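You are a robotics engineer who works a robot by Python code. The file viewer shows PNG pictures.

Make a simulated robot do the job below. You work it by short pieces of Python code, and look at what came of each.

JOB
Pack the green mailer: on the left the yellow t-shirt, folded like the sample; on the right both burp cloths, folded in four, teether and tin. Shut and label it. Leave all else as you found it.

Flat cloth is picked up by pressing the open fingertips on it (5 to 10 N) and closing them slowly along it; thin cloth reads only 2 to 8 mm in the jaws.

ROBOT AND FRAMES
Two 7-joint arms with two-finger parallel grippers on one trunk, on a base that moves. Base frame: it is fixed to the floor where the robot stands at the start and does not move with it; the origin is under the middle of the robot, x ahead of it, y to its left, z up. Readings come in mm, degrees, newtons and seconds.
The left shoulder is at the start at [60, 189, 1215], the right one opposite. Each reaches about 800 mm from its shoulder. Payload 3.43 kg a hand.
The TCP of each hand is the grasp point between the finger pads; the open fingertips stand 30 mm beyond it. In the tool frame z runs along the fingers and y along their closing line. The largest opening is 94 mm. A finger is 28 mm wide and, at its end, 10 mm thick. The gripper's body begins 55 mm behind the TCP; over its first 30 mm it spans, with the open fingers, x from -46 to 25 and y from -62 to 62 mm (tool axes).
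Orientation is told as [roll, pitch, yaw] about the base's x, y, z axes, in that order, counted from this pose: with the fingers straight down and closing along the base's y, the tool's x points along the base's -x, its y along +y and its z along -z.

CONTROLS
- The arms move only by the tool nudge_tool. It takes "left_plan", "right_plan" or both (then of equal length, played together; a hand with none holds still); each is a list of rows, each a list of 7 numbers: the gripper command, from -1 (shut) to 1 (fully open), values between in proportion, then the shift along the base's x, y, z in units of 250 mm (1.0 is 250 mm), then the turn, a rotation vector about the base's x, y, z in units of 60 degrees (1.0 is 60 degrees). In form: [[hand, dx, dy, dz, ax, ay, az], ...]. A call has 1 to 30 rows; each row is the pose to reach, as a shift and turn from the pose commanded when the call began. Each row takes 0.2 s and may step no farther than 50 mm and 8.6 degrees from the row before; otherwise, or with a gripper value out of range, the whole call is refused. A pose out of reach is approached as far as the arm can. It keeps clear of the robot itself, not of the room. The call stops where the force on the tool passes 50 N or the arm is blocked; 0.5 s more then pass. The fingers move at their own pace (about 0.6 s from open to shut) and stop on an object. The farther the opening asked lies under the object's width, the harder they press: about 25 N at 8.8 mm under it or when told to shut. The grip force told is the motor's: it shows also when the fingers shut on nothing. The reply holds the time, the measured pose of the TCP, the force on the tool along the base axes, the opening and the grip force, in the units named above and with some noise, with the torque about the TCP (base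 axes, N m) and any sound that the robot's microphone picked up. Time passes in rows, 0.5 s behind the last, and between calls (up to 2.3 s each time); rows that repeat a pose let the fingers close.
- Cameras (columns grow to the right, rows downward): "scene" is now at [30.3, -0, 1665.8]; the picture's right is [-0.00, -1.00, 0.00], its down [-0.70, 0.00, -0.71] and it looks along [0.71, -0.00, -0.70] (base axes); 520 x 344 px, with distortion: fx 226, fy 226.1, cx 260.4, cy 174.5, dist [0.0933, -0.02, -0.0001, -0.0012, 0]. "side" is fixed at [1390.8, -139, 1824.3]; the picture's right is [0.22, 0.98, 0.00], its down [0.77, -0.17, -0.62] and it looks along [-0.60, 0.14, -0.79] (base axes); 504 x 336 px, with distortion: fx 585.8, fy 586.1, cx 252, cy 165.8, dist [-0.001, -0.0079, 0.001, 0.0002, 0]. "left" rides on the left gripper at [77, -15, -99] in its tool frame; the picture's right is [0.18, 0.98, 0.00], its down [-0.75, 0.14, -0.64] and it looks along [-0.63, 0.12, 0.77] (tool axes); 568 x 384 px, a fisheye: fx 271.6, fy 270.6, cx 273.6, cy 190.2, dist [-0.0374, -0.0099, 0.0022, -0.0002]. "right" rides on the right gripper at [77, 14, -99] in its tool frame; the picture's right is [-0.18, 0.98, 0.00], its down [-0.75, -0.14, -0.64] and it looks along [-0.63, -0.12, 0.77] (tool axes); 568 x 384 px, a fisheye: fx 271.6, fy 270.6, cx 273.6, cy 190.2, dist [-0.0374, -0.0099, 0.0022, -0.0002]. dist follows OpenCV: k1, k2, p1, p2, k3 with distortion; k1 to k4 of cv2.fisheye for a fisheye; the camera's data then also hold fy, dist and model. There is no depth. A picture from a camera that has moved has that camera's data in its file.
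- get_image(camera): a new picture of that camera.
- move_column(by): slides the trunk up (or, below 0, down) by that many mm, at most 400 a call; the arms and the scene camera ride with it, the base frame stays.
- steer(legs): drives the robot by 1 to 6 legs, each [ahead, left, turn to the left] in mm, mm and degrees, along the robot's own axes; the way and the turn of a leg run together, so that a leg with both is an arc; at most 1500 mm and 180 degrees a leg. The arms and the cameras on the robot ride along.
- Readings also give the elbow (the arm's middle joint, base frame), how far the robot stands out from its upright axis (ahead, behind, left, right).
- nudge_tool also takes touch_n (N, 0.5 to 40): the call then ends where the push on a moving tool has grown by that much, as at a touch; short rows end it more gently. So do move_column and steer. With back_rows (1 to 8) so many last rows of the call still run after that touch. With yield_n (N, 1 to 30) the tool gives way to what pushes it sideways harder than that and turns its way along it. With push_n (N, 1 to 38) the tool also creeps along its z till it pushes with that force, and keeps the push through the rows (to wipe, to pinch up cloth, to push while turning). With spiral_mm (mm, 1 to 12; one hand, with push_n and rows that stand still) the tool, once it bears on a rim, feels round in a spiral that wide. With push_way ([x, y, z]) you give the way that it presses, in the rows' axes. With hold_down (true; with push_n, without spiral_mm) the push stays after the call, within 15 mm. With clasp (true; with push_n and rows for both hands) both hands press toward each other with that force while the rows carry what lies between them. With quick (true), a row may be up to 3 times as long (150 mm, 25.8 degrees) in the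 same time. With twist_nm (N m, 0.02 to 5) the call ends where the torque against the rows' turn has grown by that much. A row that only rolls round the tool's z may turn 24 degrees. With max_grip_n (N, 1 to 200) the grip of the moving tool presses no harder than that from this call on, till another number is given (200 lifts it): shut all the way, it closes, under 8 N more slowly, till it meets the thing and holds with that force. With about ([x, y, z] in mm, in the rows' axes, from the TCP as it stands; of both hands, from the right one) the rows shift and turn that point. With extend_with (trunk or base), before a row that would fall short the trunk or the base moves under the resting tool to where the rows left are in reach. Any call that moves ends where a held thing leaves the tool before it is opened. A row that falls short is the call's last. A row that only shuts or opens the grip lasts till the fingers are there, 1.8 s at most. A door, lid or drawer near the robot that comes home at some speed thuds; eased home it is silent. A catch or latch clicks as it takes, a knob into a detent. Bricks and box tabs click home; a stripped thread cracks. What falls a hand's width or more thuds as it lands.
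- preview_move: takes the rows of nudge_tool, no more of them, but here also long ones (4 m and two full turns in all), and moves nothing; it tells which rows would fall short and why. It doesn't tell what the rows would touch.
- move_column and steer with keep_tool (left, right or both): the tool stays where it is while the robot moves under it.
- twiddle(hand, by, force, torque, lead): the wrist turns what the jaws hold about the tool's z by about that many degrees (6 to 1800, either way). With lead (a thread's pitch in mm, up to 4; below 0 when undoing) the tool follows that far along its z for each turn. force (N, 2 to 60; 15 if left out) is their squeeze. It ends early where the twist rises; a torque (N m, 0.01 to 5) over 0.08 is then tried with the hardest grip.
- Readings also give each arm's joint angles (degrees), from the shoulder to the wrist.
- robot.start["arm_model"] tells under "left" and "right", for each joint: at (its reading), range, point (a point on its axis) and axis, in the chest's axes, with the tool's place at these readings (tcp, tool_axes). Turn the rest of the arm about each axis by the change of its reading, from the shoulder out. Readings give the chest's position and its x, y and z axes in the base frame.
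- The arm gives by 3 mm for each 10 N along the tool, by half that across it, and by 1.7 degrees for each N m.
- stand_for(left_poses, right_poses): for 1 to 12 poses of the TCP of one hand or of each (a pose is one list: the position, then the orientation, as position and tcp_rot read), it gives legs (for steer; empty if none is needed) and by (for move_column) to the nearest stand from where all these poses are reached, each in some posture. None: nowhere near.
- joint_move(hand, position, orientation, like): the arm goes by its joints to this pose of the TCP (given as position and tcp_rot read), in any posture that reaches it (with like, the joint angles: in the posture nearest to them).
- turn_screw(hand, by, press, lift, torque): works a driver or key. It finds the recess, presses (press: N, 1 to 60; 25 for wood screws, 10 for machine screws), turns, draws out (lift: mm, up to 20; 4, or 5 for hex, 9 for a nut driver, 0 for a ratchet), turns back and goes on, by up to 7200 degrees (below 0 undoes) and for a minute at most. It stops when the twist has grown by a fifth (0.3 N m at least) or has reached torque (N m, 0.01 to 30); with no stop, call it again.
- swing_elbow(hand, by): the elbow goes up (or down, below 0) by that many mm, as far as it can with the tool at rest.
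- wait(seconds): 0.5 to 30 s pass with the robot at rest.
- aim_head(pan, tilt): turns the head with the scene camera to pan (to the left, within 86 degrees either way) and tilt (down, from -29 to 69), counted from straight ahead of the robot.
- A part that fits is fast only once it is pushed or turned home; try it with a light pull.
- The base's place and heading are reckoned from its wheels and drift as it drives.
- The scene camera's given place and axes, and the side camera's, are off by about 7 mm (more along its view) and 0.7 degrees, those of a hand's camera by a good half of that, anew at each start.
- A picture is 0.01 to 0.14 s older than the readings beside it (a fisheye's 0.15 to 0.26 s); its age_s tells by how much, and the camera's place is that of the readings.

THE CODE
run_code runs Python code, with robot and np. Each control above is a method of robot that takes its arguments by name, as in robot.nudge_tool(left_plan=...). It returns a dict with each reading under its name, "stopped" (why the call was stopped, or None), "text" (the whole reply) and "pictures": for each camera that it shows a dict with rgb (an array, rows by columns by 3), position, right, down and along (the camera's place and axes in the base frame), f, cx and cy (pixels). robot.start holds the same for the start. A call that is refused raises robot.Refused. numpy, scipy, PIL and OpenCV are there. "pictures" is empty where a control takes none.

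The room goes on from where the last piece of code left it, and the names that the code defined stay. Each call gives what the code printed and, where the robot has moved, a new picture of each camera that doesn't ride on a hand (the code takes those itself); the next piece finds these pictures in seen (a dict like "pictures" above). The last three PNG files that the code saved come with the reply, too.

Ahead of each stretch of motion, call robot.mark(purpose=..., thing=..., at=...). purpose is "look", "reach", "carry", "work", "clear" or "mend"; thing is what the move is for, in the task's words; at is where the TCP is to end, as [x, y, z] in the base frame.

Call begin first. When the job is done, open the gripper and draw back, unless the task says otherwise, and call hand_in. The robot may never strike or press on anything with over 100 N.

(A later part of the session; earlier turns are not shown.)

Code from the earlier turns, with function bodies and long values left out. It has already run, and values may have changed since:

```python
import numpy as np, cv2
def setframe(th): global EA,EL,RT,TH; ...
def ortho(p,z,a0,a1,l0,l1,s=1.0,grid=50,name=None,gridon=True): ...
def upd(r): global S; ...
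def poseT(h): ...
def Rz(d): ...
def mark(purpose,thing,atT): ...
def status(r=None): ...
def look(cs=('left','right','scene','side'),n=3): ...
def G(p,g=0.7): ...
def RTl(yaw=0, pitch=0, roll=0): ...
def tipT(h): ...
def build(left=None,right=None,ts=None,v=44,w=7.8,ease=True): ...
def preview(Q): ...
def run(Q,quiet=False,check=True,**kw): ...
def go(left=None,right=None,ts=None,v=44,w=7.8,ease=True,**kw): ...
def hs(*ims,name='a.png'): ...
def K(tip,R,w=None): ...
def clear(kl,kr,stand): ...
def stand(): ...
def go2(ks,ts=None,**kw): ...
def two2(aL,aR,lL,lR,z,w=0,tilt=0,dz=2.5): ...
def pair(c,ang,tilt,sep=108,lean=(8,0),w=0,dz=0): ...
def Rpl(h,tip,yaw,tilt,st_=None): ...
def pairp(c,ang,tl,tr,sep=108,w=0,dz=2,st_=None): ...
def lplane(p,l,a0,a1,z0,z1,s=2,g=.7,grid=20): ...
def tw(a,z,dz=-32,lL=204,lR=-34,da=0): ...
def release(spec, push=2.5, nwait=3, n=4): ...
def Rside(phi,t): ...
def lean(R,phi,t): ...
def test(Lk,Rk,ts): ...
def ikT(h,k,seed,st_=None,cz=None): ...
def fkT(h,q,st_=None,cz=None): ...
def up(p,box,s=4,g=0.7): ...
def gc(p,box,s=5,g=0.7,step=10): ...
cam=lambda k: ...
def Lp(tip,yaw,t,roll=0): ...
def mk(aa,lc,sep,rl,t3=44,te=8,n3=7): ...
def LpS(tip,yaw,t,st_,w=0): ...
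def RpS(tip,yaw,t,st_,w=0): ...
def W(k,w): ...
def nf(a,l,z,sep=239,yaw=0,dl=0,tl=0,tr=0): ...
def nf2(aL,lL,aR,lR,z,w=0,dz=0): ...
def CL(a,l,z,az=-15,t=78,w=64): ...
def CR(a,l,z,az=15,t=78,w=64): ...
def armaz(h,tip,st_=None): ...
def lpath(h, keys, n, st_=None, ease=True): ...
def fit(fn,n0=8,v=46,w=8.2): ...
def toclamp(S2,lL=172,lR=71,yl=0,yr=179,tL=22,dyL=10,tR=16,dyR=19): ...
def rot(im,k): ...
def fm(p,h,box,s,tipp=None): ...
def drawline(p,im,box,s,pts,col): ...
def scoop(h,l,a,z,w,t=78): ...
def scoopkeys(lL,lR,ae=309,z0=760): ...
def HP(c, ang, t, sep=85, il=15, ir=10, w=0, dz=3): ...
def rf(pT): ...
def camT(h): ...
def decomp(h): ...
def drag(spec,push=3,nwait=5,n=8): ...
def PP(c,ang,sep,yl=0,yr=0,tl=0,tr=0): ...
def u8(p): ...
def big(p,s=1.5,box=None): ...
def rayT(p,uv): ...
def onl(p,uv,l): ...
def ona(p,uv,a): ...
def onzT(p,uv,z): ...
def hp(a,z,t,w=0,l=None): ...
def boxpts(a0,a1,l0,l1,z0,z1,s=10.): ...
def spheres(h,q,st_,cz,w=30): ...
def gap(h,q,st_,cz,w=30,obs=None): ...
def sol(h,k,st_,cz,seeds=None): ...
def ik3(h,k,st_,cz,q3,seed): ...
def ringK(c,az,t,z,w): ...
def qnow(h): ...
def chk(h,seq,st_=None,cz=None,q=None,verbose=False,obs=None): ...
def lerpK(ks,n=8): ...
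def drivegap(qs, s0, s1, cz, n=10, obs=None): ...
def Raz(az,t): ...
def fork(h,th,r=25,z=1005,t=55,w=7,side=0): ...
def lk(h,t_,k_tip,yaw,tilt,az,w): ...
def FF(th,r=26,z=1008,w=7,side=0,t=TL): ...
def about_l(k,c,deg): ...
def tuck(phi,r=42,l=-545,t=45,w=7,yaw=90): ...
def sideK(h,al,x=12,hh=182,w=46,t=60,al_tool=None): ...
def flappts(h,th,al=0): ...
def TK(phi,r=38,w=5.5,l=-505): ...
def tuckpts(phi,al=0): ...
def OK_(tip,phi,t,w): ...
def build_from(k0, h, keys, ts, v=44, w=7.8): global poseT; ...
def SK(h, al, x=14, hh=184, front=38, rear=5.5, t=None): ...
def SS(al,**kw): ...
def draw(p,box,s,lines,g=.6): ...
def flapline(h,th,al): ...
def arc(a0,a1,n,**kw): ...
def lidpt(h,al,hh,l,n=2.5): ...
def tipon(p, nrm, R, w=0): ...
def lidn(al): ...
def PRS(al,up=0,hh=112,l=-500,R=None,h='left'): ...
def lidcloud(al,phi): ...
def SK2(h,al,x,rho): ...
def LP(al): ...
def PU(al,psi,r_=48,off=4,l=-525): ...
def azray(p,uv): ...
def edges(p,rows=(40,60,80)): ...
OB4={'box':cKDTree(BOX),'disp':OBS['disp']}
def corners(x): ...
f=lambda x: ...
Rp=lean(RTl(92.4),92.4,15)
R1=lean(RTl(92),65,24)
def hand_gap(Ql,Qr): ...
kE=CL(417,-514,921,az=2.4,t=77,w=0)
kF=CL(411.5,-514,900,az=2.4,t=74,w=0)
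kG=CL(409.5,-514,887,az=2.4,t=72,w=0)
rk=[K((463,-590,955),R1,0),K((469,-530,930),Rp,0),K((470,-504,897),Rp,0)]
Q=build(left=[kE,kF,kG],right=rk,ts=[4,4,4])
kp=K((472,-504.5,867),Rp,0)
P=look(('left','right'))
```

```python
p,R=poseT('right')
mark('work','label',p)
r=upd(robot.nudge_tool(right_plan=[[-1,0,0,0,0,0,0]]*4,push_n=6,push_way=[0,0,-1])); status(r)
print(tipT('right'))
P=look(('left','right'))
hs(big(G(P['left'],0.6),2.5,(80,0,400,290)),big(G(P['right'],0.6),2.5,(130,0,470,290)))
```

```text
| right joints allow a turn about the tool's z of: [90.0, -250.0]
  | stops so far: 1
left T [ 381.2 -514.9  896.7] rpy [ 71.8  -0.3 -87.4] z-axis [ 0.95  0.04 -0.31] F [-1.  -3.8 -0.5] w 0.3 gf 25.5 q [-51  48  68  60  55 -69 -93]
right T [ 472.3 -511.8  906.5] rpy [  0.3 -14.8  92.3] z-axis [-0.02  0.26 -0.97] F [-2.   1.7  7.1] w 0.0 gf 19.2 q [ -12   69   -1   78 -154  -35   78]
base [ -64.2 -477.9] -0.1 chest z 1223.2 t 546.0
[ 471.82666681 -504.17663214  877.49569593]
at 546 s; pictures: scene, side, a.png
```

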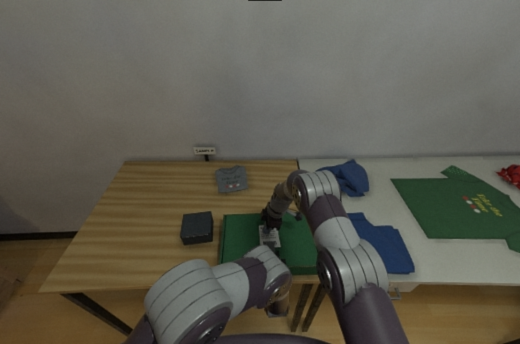

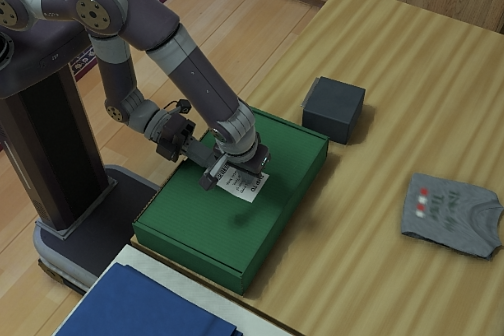

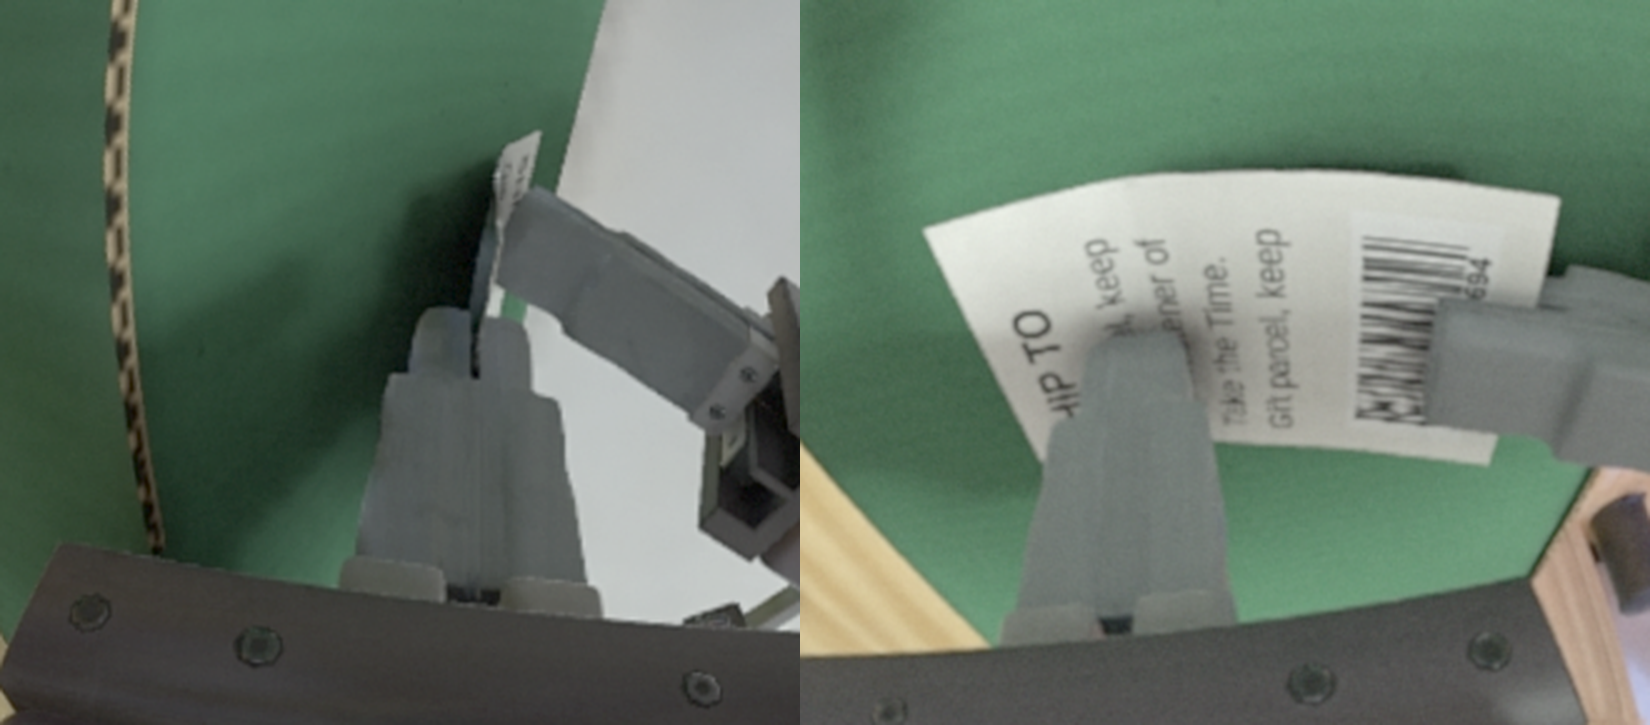

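```python
l1=CL(409.5,-514,890,az=2.4,t=72,w=7); l2=CL(376,-515.4,897,az=2.4,t=72,w=7); l3=CL(366,-480,902,az=2.4,t=70,w=7)
l4=CL(368,-392,896,az=2.4,t=66,w=0)
Q=build(left=[l1,l1,l2,l3,l4],ts=[1,2,4,2,4])
print(len(Q['left']),preview(Q)); print(chk('left',Q['left'],obs=OB4))
kr=(*poseT('right'),0)
print(min(hand_gap(Q['left'],[kr]*len(Q['left']))), hand_gap([CL(368,-392,882,az=2.4,t=66,w=0)],[K((398,-478,877),Rp,0)]),clear(l4,K((398,-478,877),Rp,0),stand()))
mark('clear','label',l4[0])
r=run(Q)
P=look(('left','right','side'))
hs(big(G(P['left'],0.6),2,(80,0,400,290)),big(G(P['right'],0.6),2,(130,0,470,290)),big(G(P['side']),3.6,(130,80,300,240)))
```

```text
13 every row is in reach
(array([-35,  32,  82,  78,  35, -75, -83]), 0, 6, {'box': (-2, 'finger'), 'disp': (135, 'tip')})
(30, 'upper', 'upper') [(39, 'body', 'body')] (0, 0, 186, (np.int64(1), np.int64(2)))
rows 13
  | left joints allow a turn about the tool's z of: [90.0, -250.0]
  | stops so far: 1
left T [ 341.5 -393.7  908.1] rpy [ 66.1  -0.3 -87.7] z-axis [ 0.91  0.03 -0.41] F [-1.8 -3.1  0.1] w 0.0 gf 19.3 q [-35  32  81  79  35 -76 -82]
right T [ 472.2 -511.9  906.4] rpy [  0.3 -14.8  92.4] z-axis [-0.02  0.25 -0.97] F [-1.8  0.6  6.4] w 0.0 gf 19.9 q [ -12   69   -1   78 -154  -35   78]
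base [ -64.2 -477.9] -0.1 chest z 1223.2 t 549.7
at 550 s; pictures: scene, side, a.png
```

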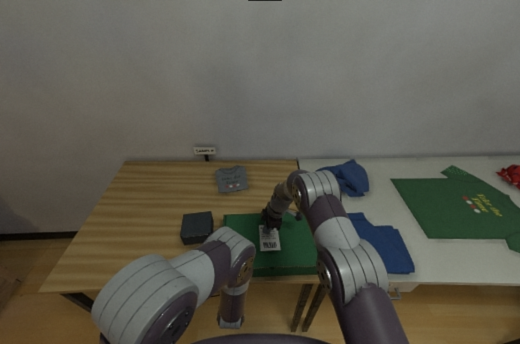

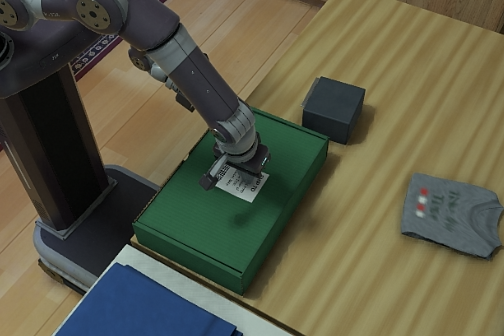

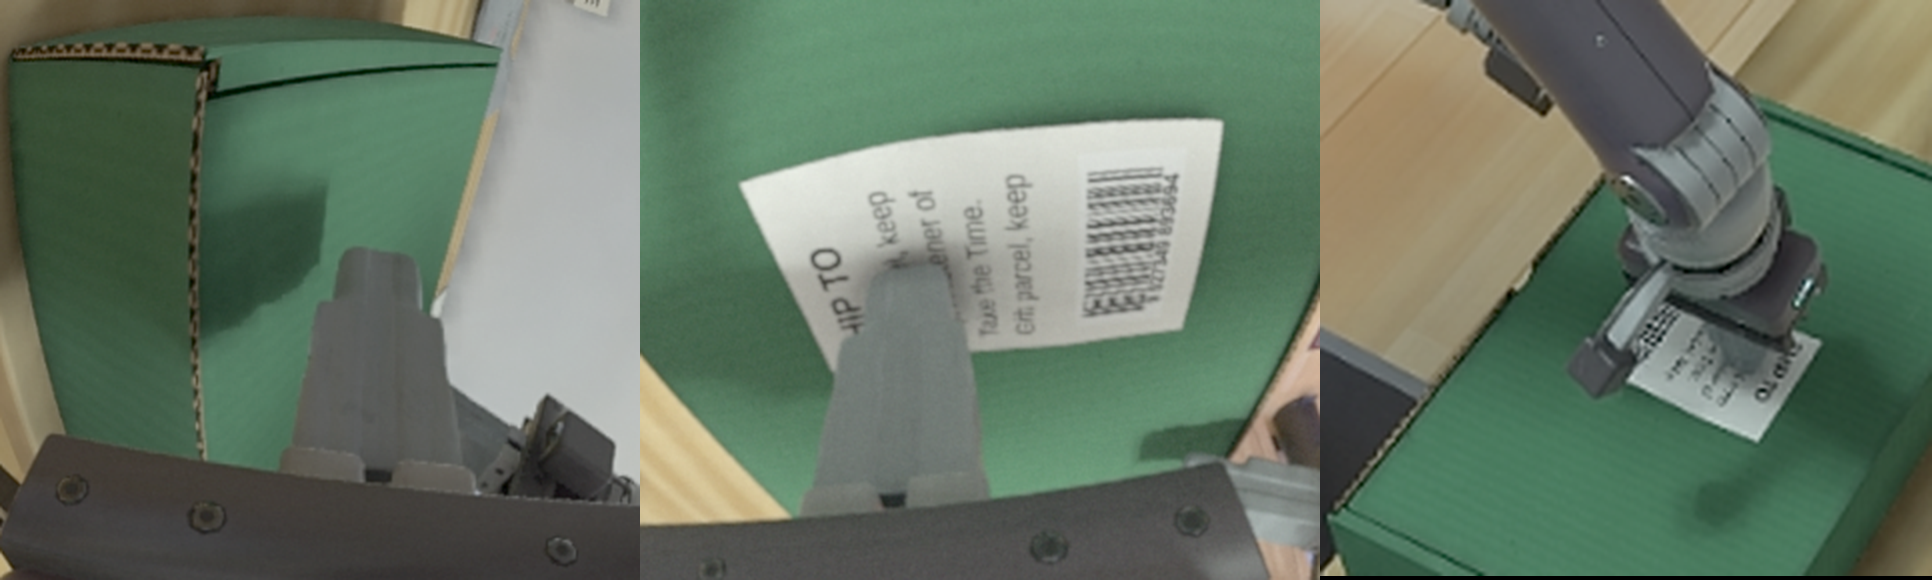

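```python
hs(ortho(G(P['right'],0.6),872,370,530,-580,-450,s=4.5,grid=20),ortho(G(P['side']),872,370,530,-580,-450,s=4.5,grid=20),big(G(P['left'],0.6),6,(260,110,370,230)),name='a.png')
print(camT('right'),camT('left'))
```

```text
[ 462.92597871 -612.1259578   982.5157516 ] [ 241.85239663 -320.49762293  934.09167673]
at 550 s; pictures: a.png
```

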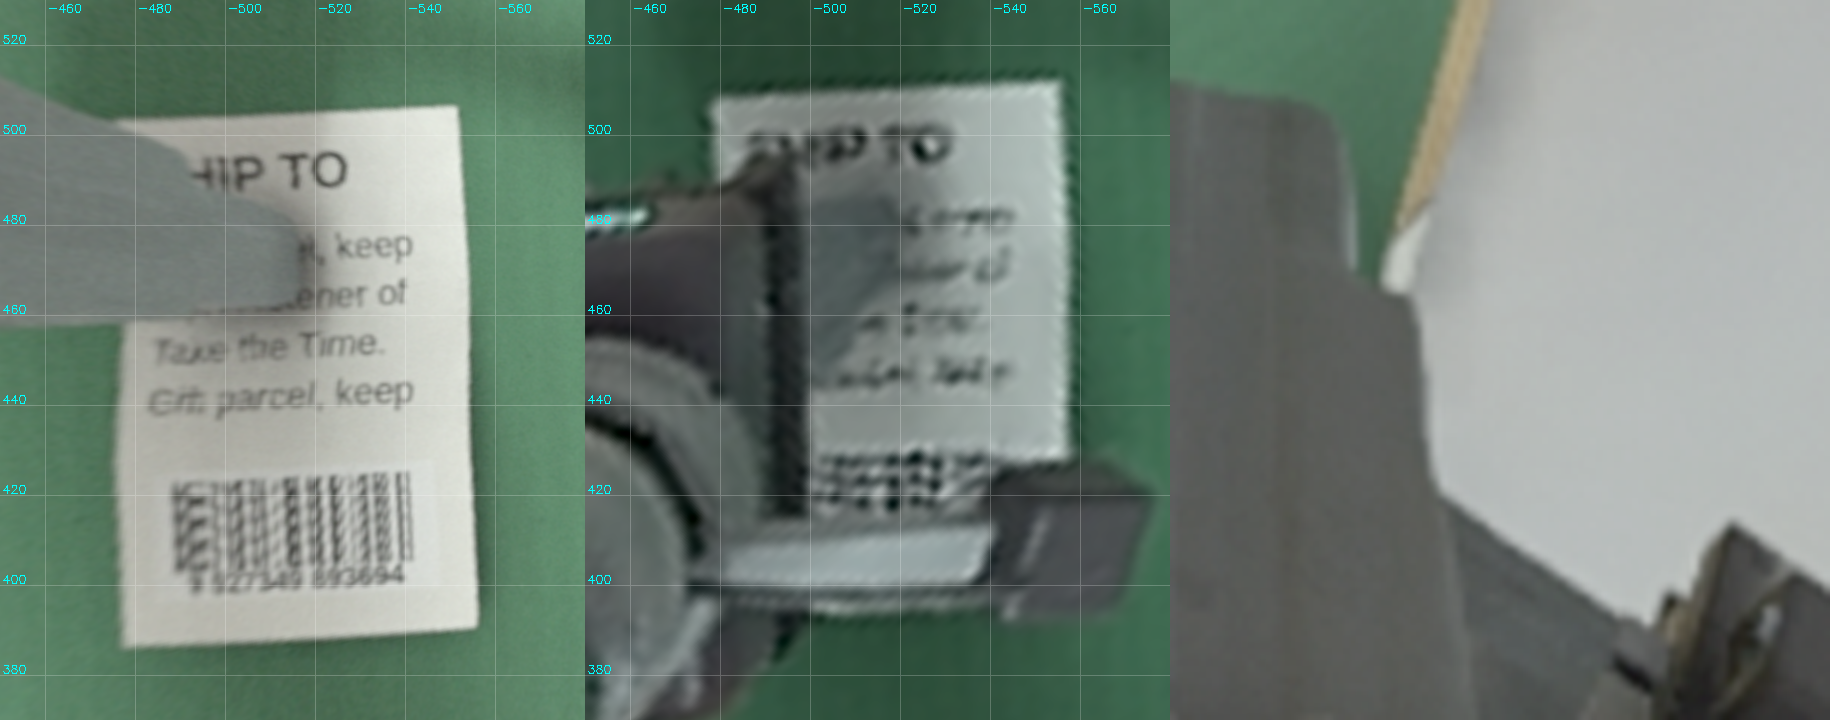

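```python
pl,Rl=poseT('left')
mark('work','green mailer',pl-[0,0,14])
rows=[[-1,0,0,-d/250,0,0,0] for d in (3,7,10,10,10,10,10)]
r=upd(robot.nudge_tool(left_plan=rows,push_n=9,push_way=[0,0,-1],hold_down=True)); status(r); print(tipT('left'))
cL=np.array([447,-516.]); uL=np.array([np.cos(np.radians(2.6)),np.sin(np.radians(2.6))]); vL=np.array([-uL[1],uL[0]])
def LPt(u,v): return cL+u*uL+v*vL+[0,12]
def wipe(pts,n,F=5):
    t0=tipT('right')[:2]; W=np.array([t0]+[LPt(*q) for q in pts]); s=np.r_[0,np.cumsum(np.linalg.norm(np.diff(W,axis=0),axis=1))]
    x=np.linspace(0,1,n+1)[1:]; x=0.75*x+0.25*(1-np.cos(np.pi*x))/2; ss=x*s[-1]
    D=np.c_[np.interp(ss,s,W[:,0])-t0[0],np.interp(ss,s,W[:,1])-t0[1],np.zeros(n)]
    rows=[[-1,*(RT@d/250),0,0,0] for d in D]
    pv=robot.preview_move(right_plan=rows)['text']
    if 'fall short' in pv: print(pv); return None
    mark('work','label',poseT('right')[0]+D[-1])
    r=upd(robot.nudge_tool(right_plan=rows,push_n=F,push_way=[0,0,-1])); status(r); print(tipT('right')); return r
if not r['stopped']:
    r=wipe([(-46,0)],9)
P=look(('left','right','side'))
hs(ortho(G(P['right'],0.6),873,360,530,-580,-450,s=4,grid=20),big(G(P['right'],0.6),2,(60,0,420,290)),big(G(P['side']),3.6,(130,80,300,240)))
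```

```text
| left joints allow a turn about the tool's z of: [90.0, -250.0]
  | stops so far: 1
left T [ 340.7 -393.2  890.4] rpy [ 66.5  -0.3 -87.7] z-axis [ 0.92  0.03 -0.4 ] F [-3.9 -1.9  8.2] w 0.0 gf 19.3 q [-35  38  81  75  35 -77 -82]
right T [ 472.1 -511.8  906.4] rpy [  0.2 -14.7  92.4] z-axis [-0.01  0.25 -0.97] F [-1.1  0.6  6.1] w 0.0 gf 19.5 q [ -12   69   -1   77 -154  -35   78]
base [ -64.2 -477.9] -0.1 chest z 1223.1 t 551.2
[ 368.18786326 -392.13702436  878.43769191]
  | right joints allow a turn about the tool's z of: [110.0, -250.0]
  | stops so far: 1
left T [ 340.5 -393.2  890.3] rpy [ 66.6  -0.2 -87.7] z-axis [ 0.92  0.04 -0.4 ] F [-4.9 -1.8  9.1] w 0.0 gf 19.3 q [-35  38  81  75  35 -77 -82]
right T [ 401.8 -513.   905. ] rpy [ -0.2 -14.7  92.5] z-axis [-0.01  0.25 -0.97] F [1.2 0.5 3.6] w 0.0 gf 19.4 q [ -14   57    8   94 -140  -22   64]
base [ -64.2 -477.9] -0.1 chest z 1223.0 t 553.5
[ 401.57038632 -505.37933844  875.9821442 ]
at 554 s; pictures: scene, side, a.png
```

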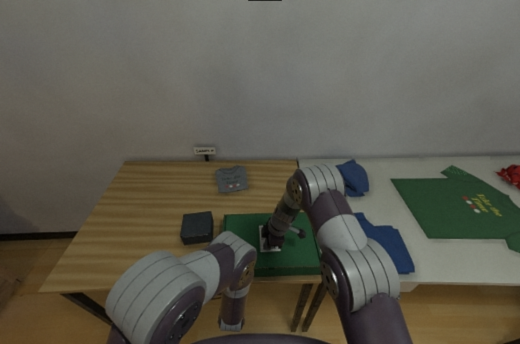

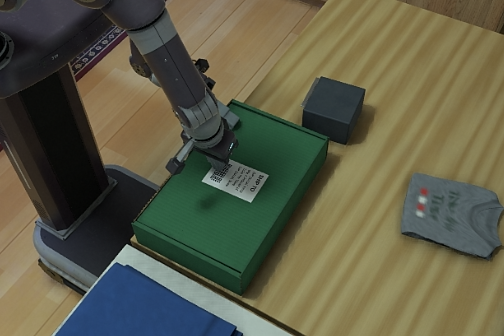

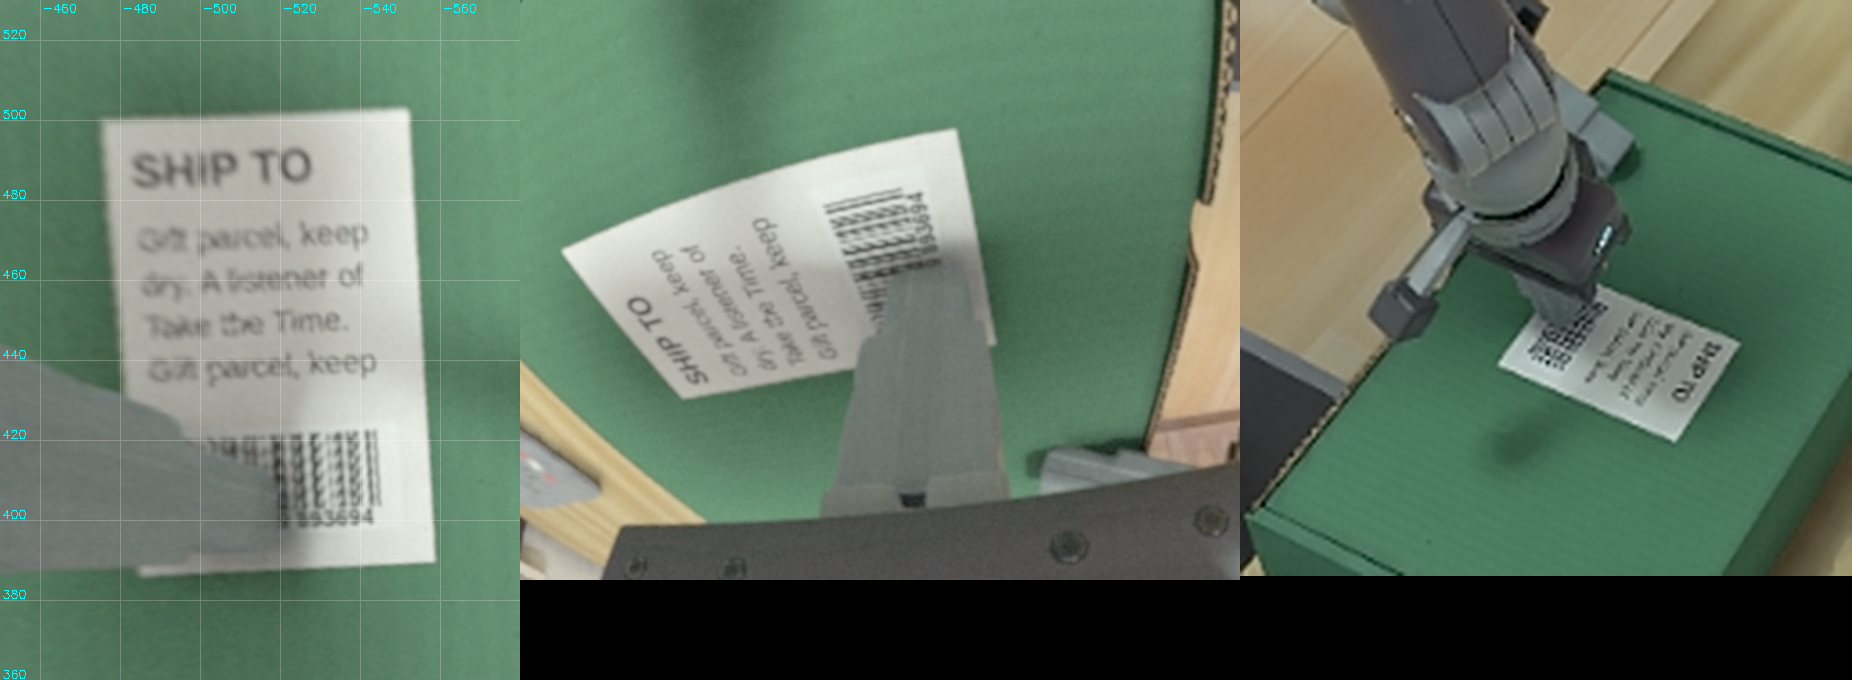

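```python
cL=np.array([445.5,-517.3]); uL=np.array([np.cos(np.radians(3.3)),np.sin(np.radians(3.3))]); vL=np.array([-uL[1],uL[0]])
loop=[(-46,-29),(46,-29),(46,29),(-46,29),(-46,6)]
Qr=[K((*LPt(*q),876),Rp,0) for q in loop]; kl=(*poseT('left'),0)
print(hand_gap([kl]*5,Qr),[clear(kl,k,stand())[2] for k in Qr]); print(chk('right',build(right=Qr,ts=[3,6,4,6,2])['right'],obs=OB4))
r=wipe(loop,28,F=6)
P=look(('left','right','side'))
hs(ortho(G(P['right'],0.6),873,360,530,-580,-450,s=4,grid=20),big(G(P['right'],0.6),2,(60,0,420,290)),big(G(P['side']),3.6,(130,80,300,240)))
```

```text
[(89, 'body', 'body'), (104, 'upper', 'upper'), (80, 'upper', 'upper'), (41, 'body', 'body'), (59, 'body', 'body')] [225, 220, 192, 189, 204]
(array([ -14,   58,    8,   94, -139,  -23,   64]), 0, 6, {'box': (-1, 'tip'), 'disp': (181, 'tip')})
  | right joints allow a turn about the tool's z of: [110.0, -250.0]
  | stops so far: 1
left T [ 340.7 -394.5  890.1] rpy [ 66.7  -0.1 -87.7] z-axis [ 0.92  0.04 -0.4 ] F [-4.5 -4.  10.5] w 0.0 gf 19.4 q [-36  38  81  74  35 -77 -82]
right T [ 398.6 -508.7  904.7] rpy [  0.1 -15.   92.4] z-axis [-0.01  0.26 -0.97] F [-0.1  3.9  7.4] w 0.0 gf 19.5 q [ -15   56   10   93 -139  -23   64]
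base [ -64.2 -477.9] -0.1 chest z 1223.1 t 559.7
[ 398.22219387 -500.96510989  875.72226935]
at 560 s; pictures: scene, side, a.png
```

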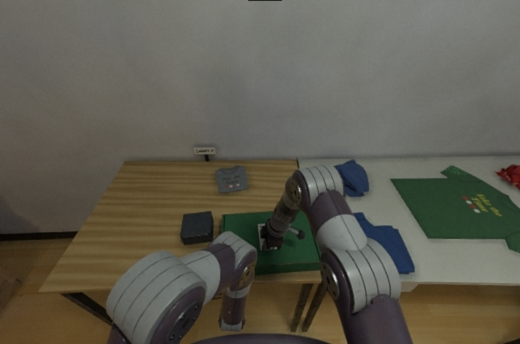

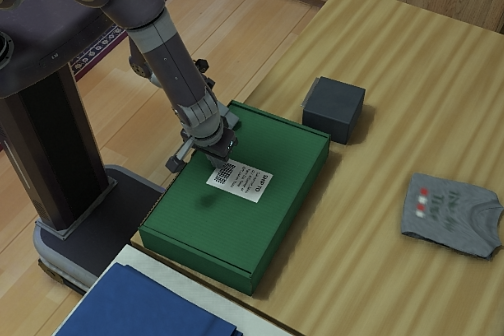

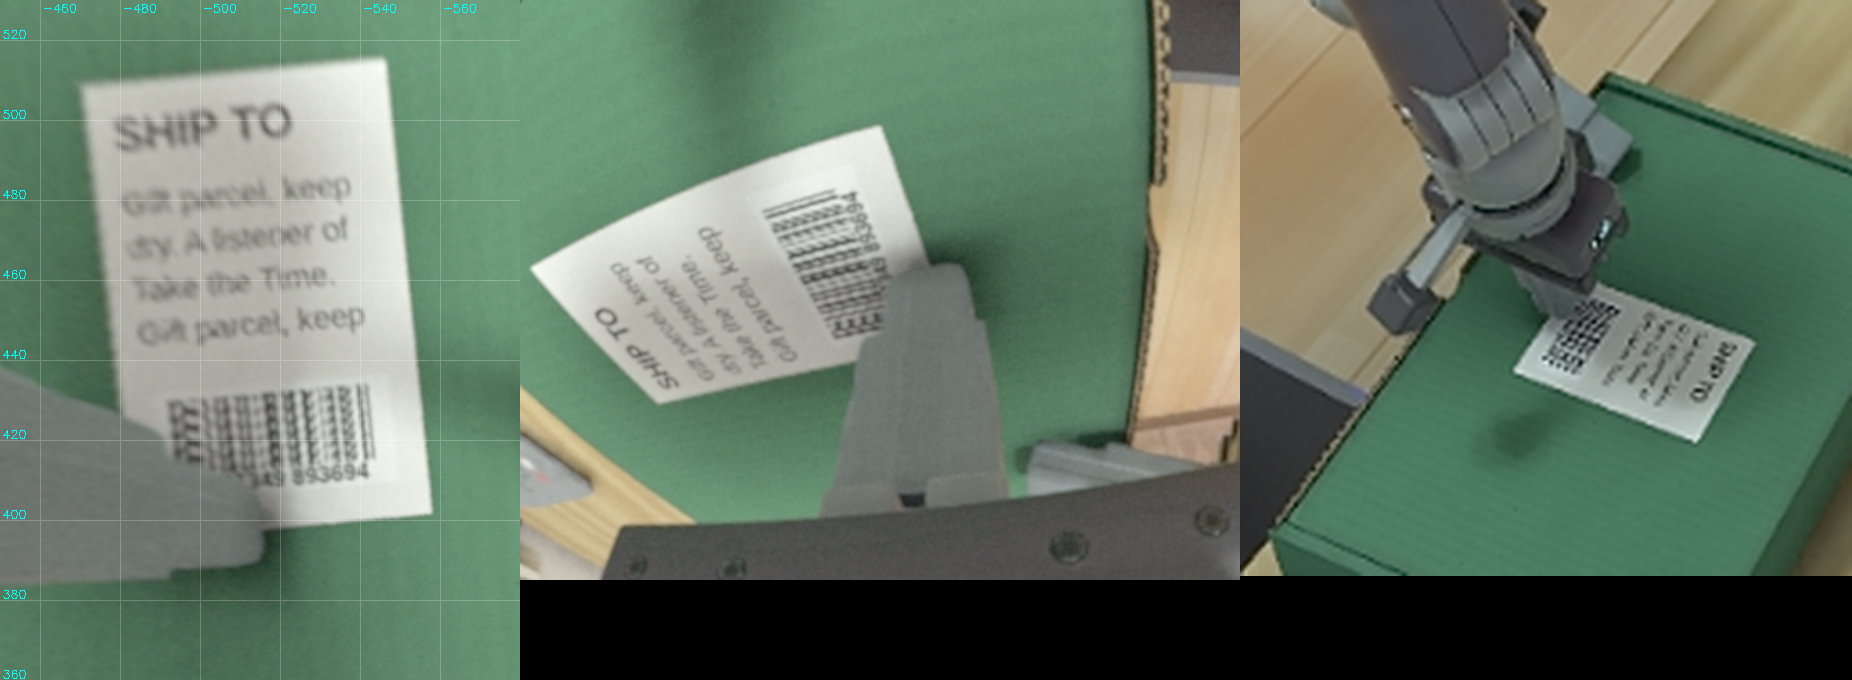

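```python
lk_=[CL(366,-390,915,az=2.4,t=66,w=0),CL(345,-345,975,az=2.4,t=62,w=45),CL(330,-290,1010,az=2.4,t=58,w=80)]
rk_=[K((399,-504,912),Rp,0),K((405,-570,975),lean(RTl(92),75,24),45),K((405,-650,1015),lean(RTl(92),55,30),80)]
Q=build(left=lk_,right=rk_,ts=[3,3,4])
print(len(Q['left']),preview(Q)); print(chk('left',Q['left'][1:],obs=OB4),chk('right',Q['right'][1:],obs=OB4)); hg=min(hand_gap(Q['left'],Q['right'])); print(hg)
if hg[0]>20:
    mark('clear','green mailer',rk_[-1][0])
    r=run(Q)
    P=look()
    hs(big(G(P['scene']),1.8),big(G(P['side']),1.8),name='a.png')
    hs(big(G(P['left']),1.7),big(G(P['right']),1.7),name='b.png')
    hs(ortho(G(P['side']),872,280,630,-750,-290,s=2),ortho(G(P['scene']),872,280,630,-750,-290,s=2),name='c.png')
```

```text
10 every row is in reach
(array([ -4,  -4,  73, 121,   6, -68, -89]), 0, 9, {'box': (14, 'finger'), 'disp': (136, 'tip')}) (array([  13,   27,   20,  109, -112,  -30,   13]), 0, 13, {'box': (19, 'tip'), 'disp': (221, 'tip')})
(57, 'body', 'body')
rows 10
  | left joints allow a turn about the tool's z of: [80.0, -260.0]
  | right joints allow a turn about the tool's z of: [160.0, -220.0]
  | stops so far: 1
left T [ 305.1 -290.7 1022.5] rpy [ 57.2   0.3 -87.7] z-axis [ 0.84  0.04 -0.54] F [-1.3 -2.4 -0.1] w 79.7 gf 0.1 q [ -4  -3  72 122   6 -68 -89]
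right T [ 397.  -663.6 1039.3] rpy [-19.  -23.3  95.9] z-axis [ 0.29  0.41 -0.87] F [-0.7  1.4 -1.3] w 80.0 gf 0.1 q [  13   26   21  109 -112  -30   13]
base [ -64.2 -477.9] -0.1 chest z 1223.0 t 562.2
at 562 s; pictures: scene, side, a.png, b.png, c.png
```

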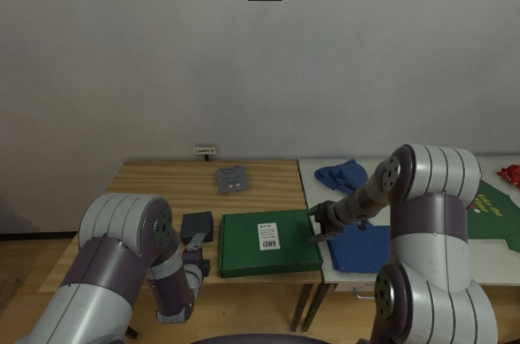

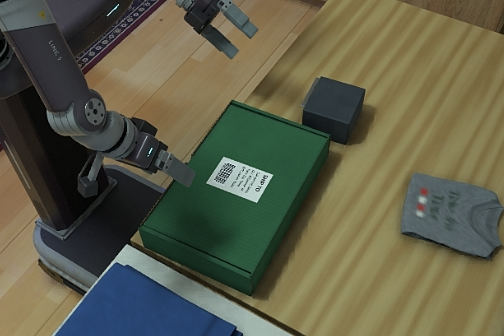

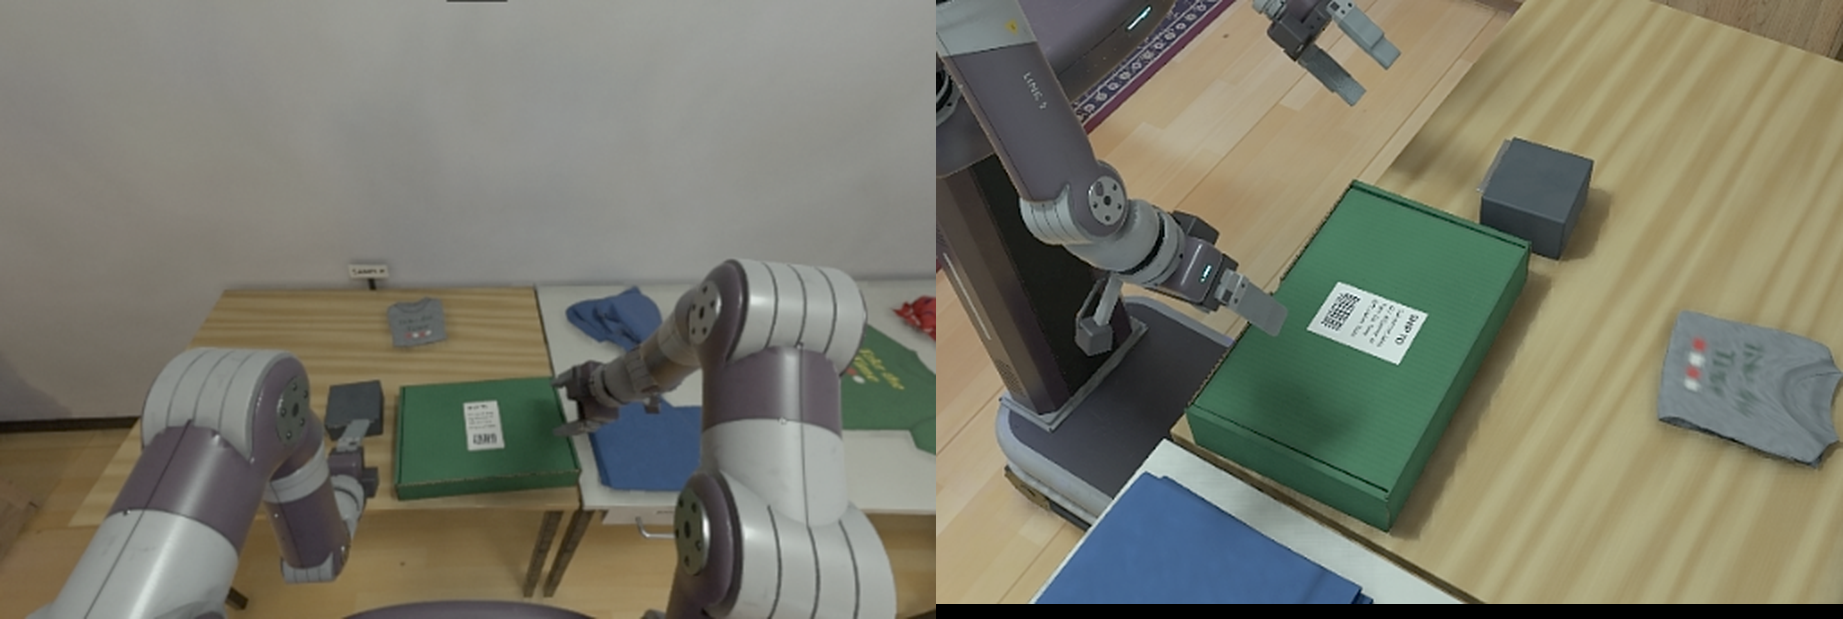

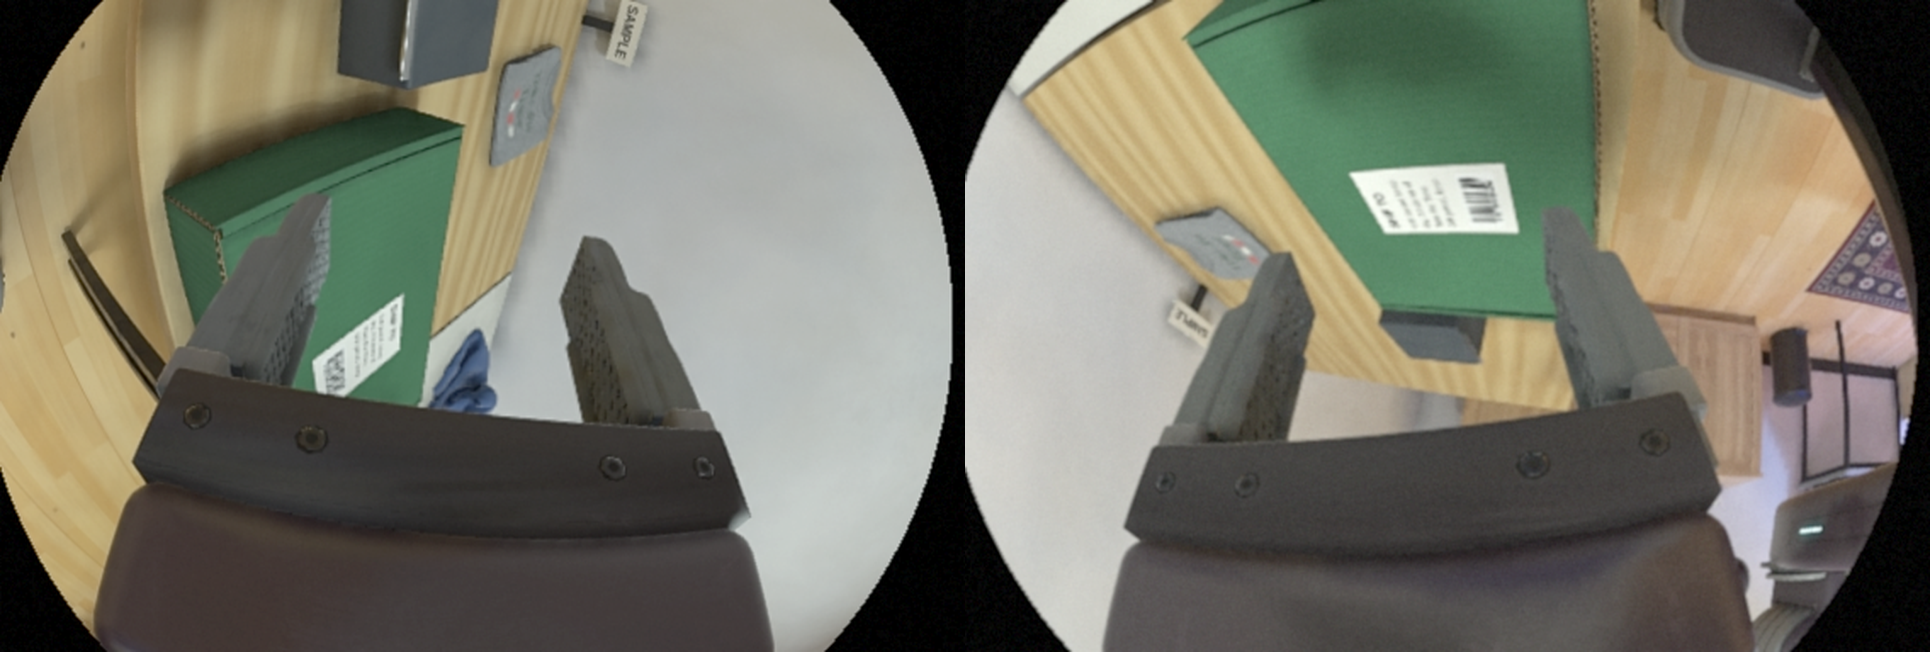

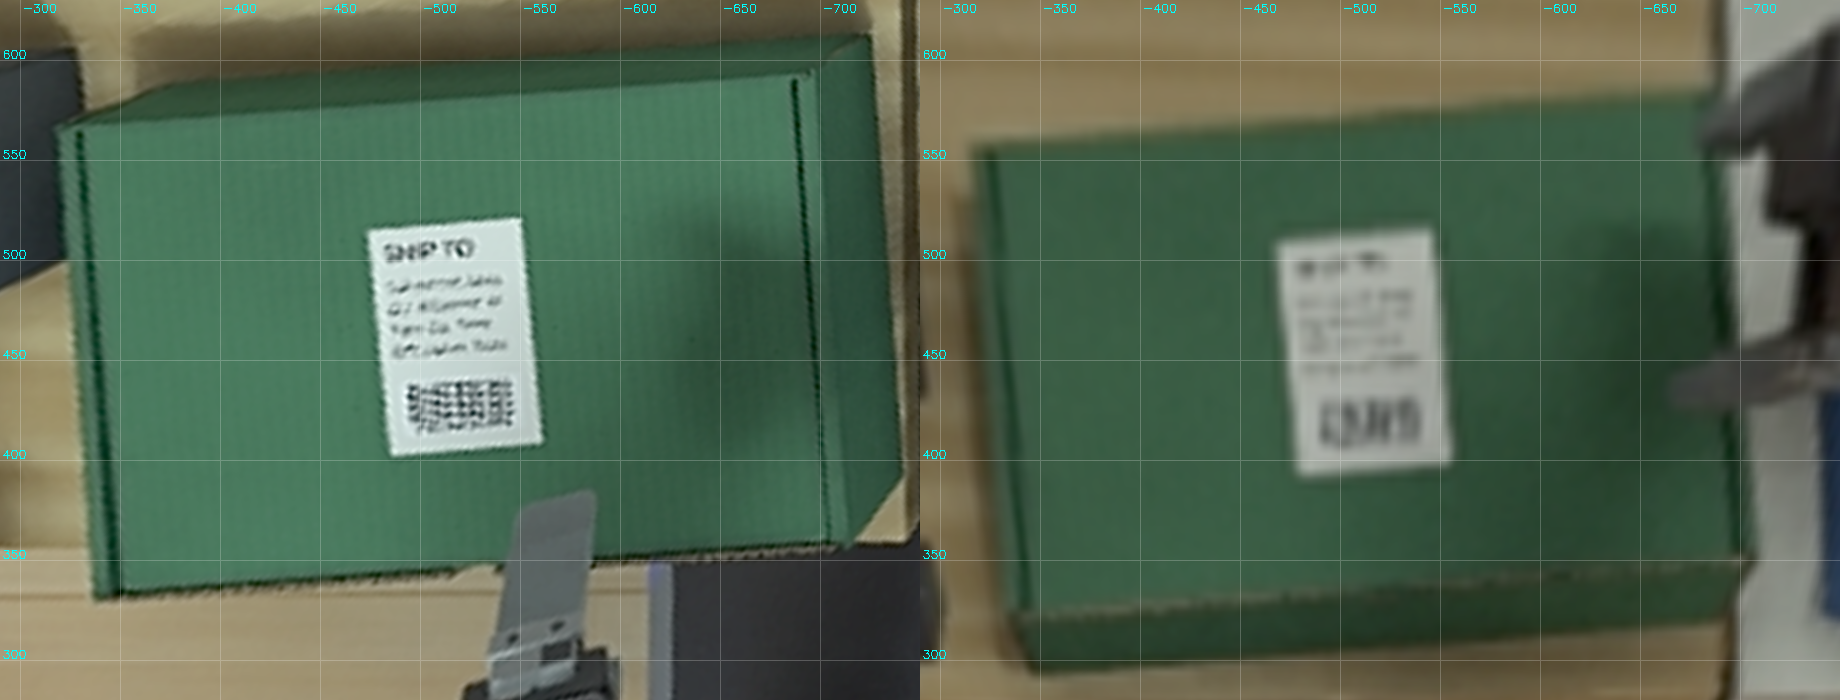

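```python
s0=robot.start['pictures']['side']; s1=robot.get_image(camera='side')['pictures']['side']
hs(big(G(s0),1.85),big(G(s1),1.85),name='a.png')
hs(big(G(P['right']),6,(210,70,350,160)),big(G(P['left']),6,(80,50,260,240)),name='b.png')
```

```text
at 562 s; pictures: a.png, b.png
```

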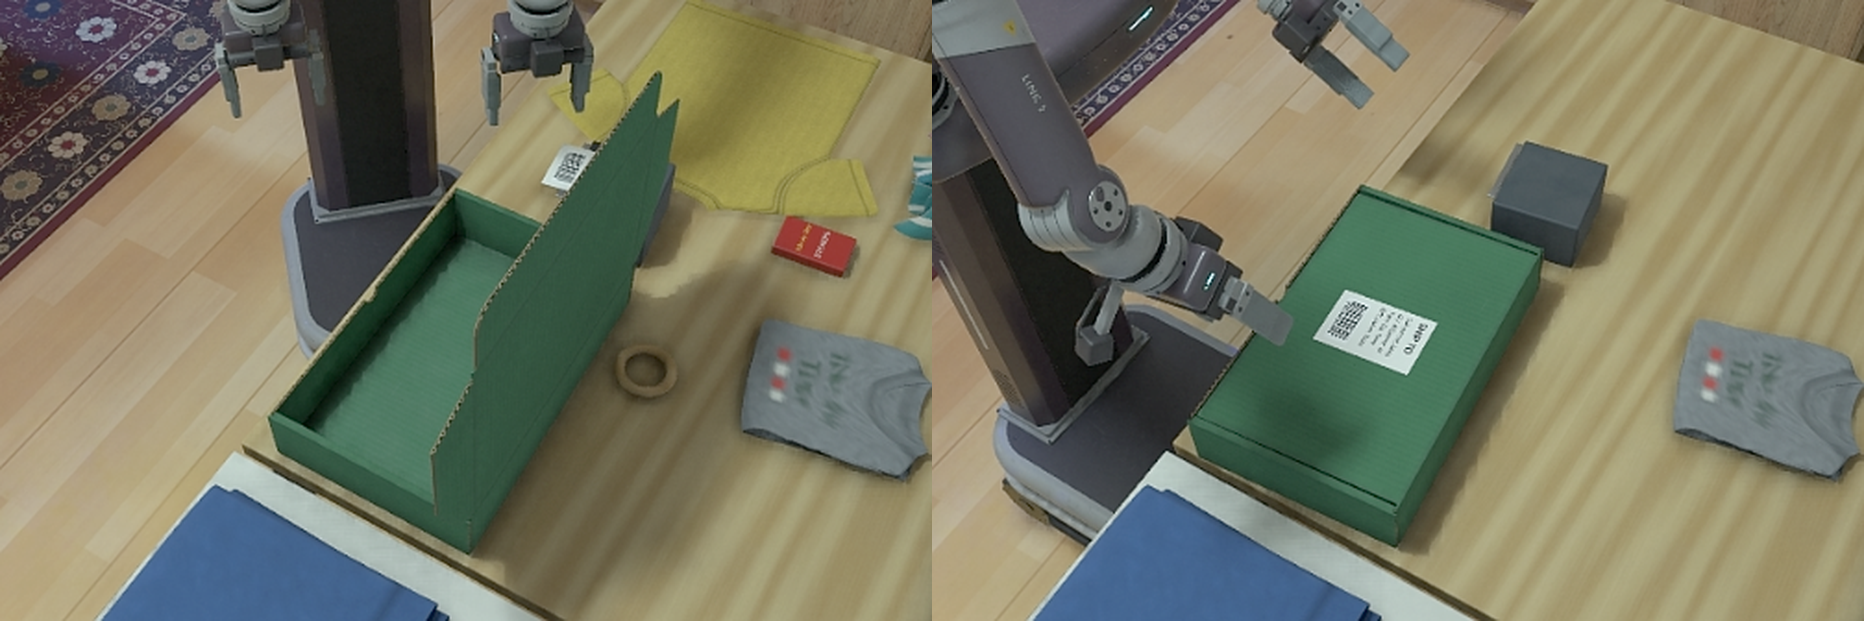

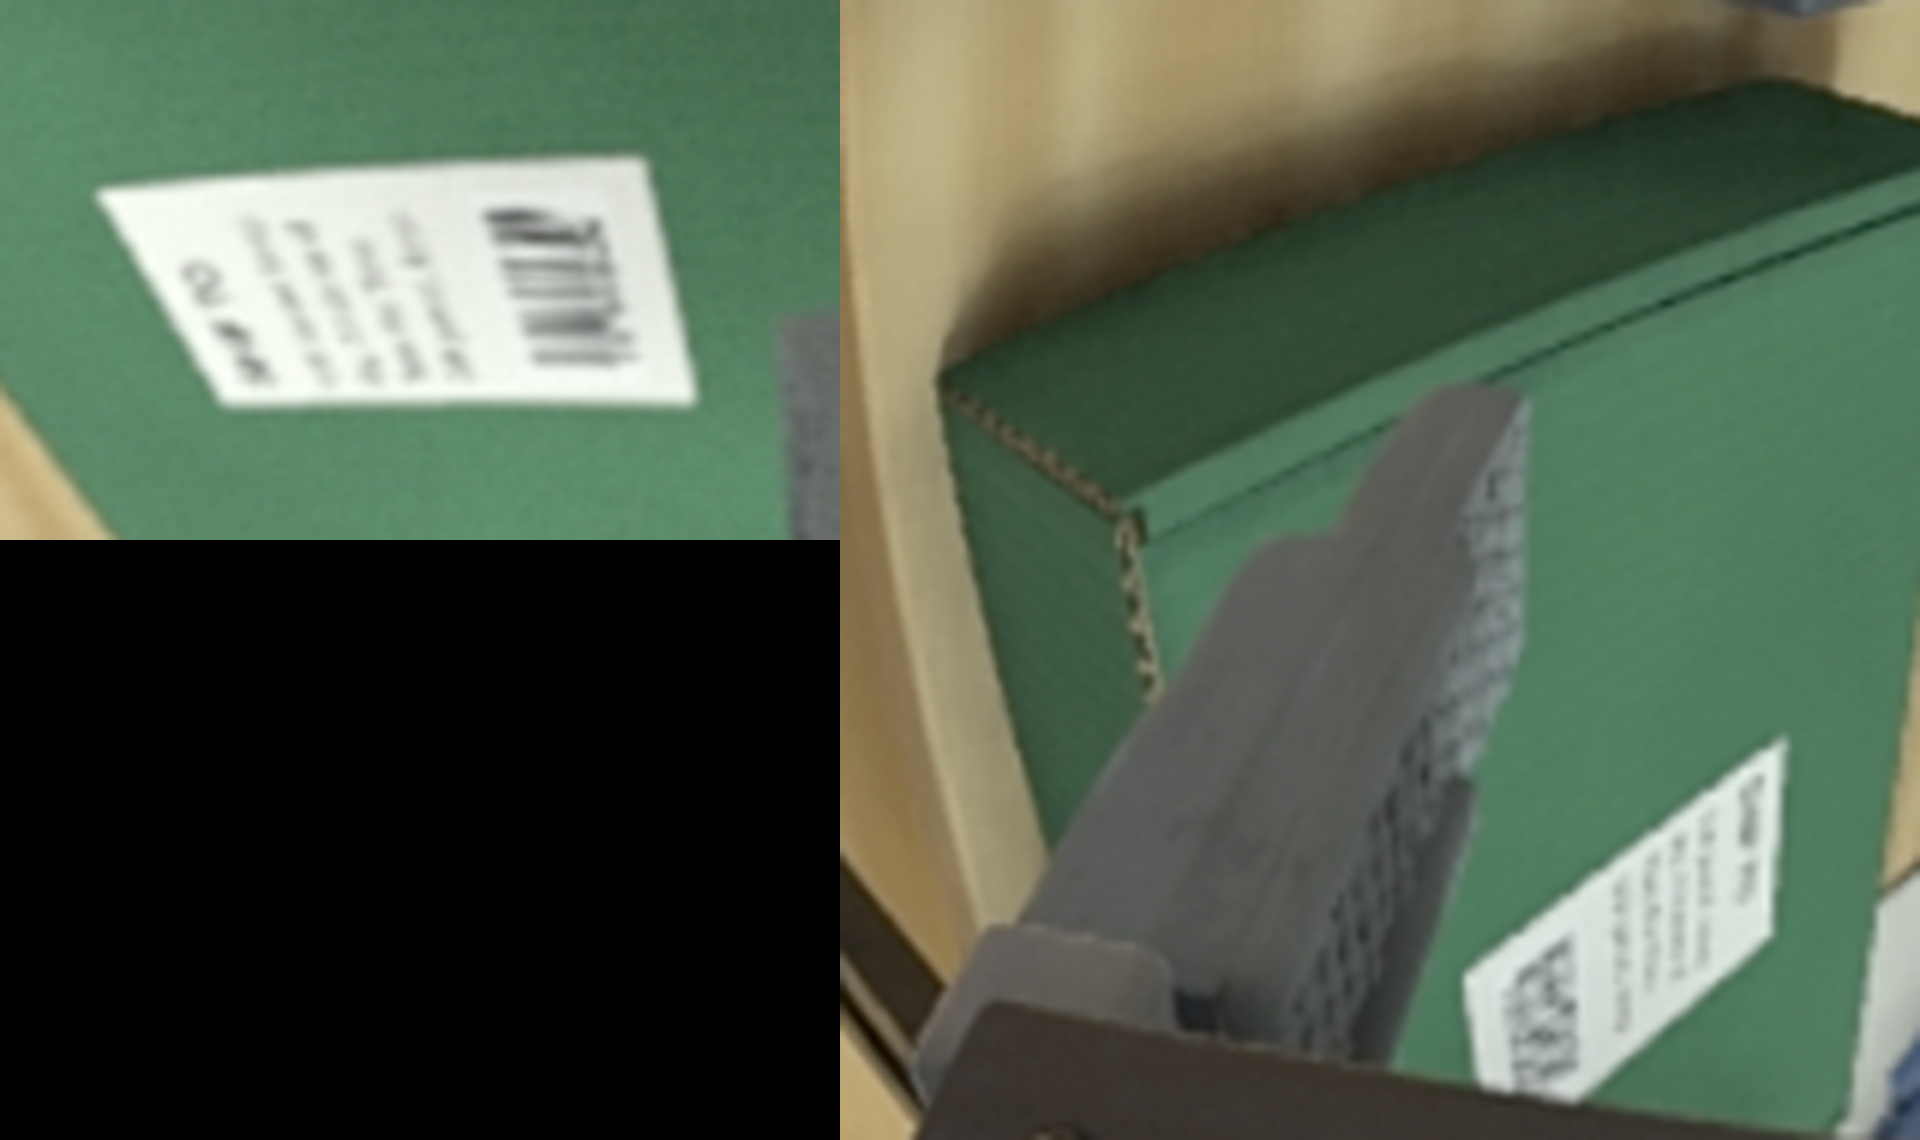

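Request:
hand_in()

```text
Handed in.
```

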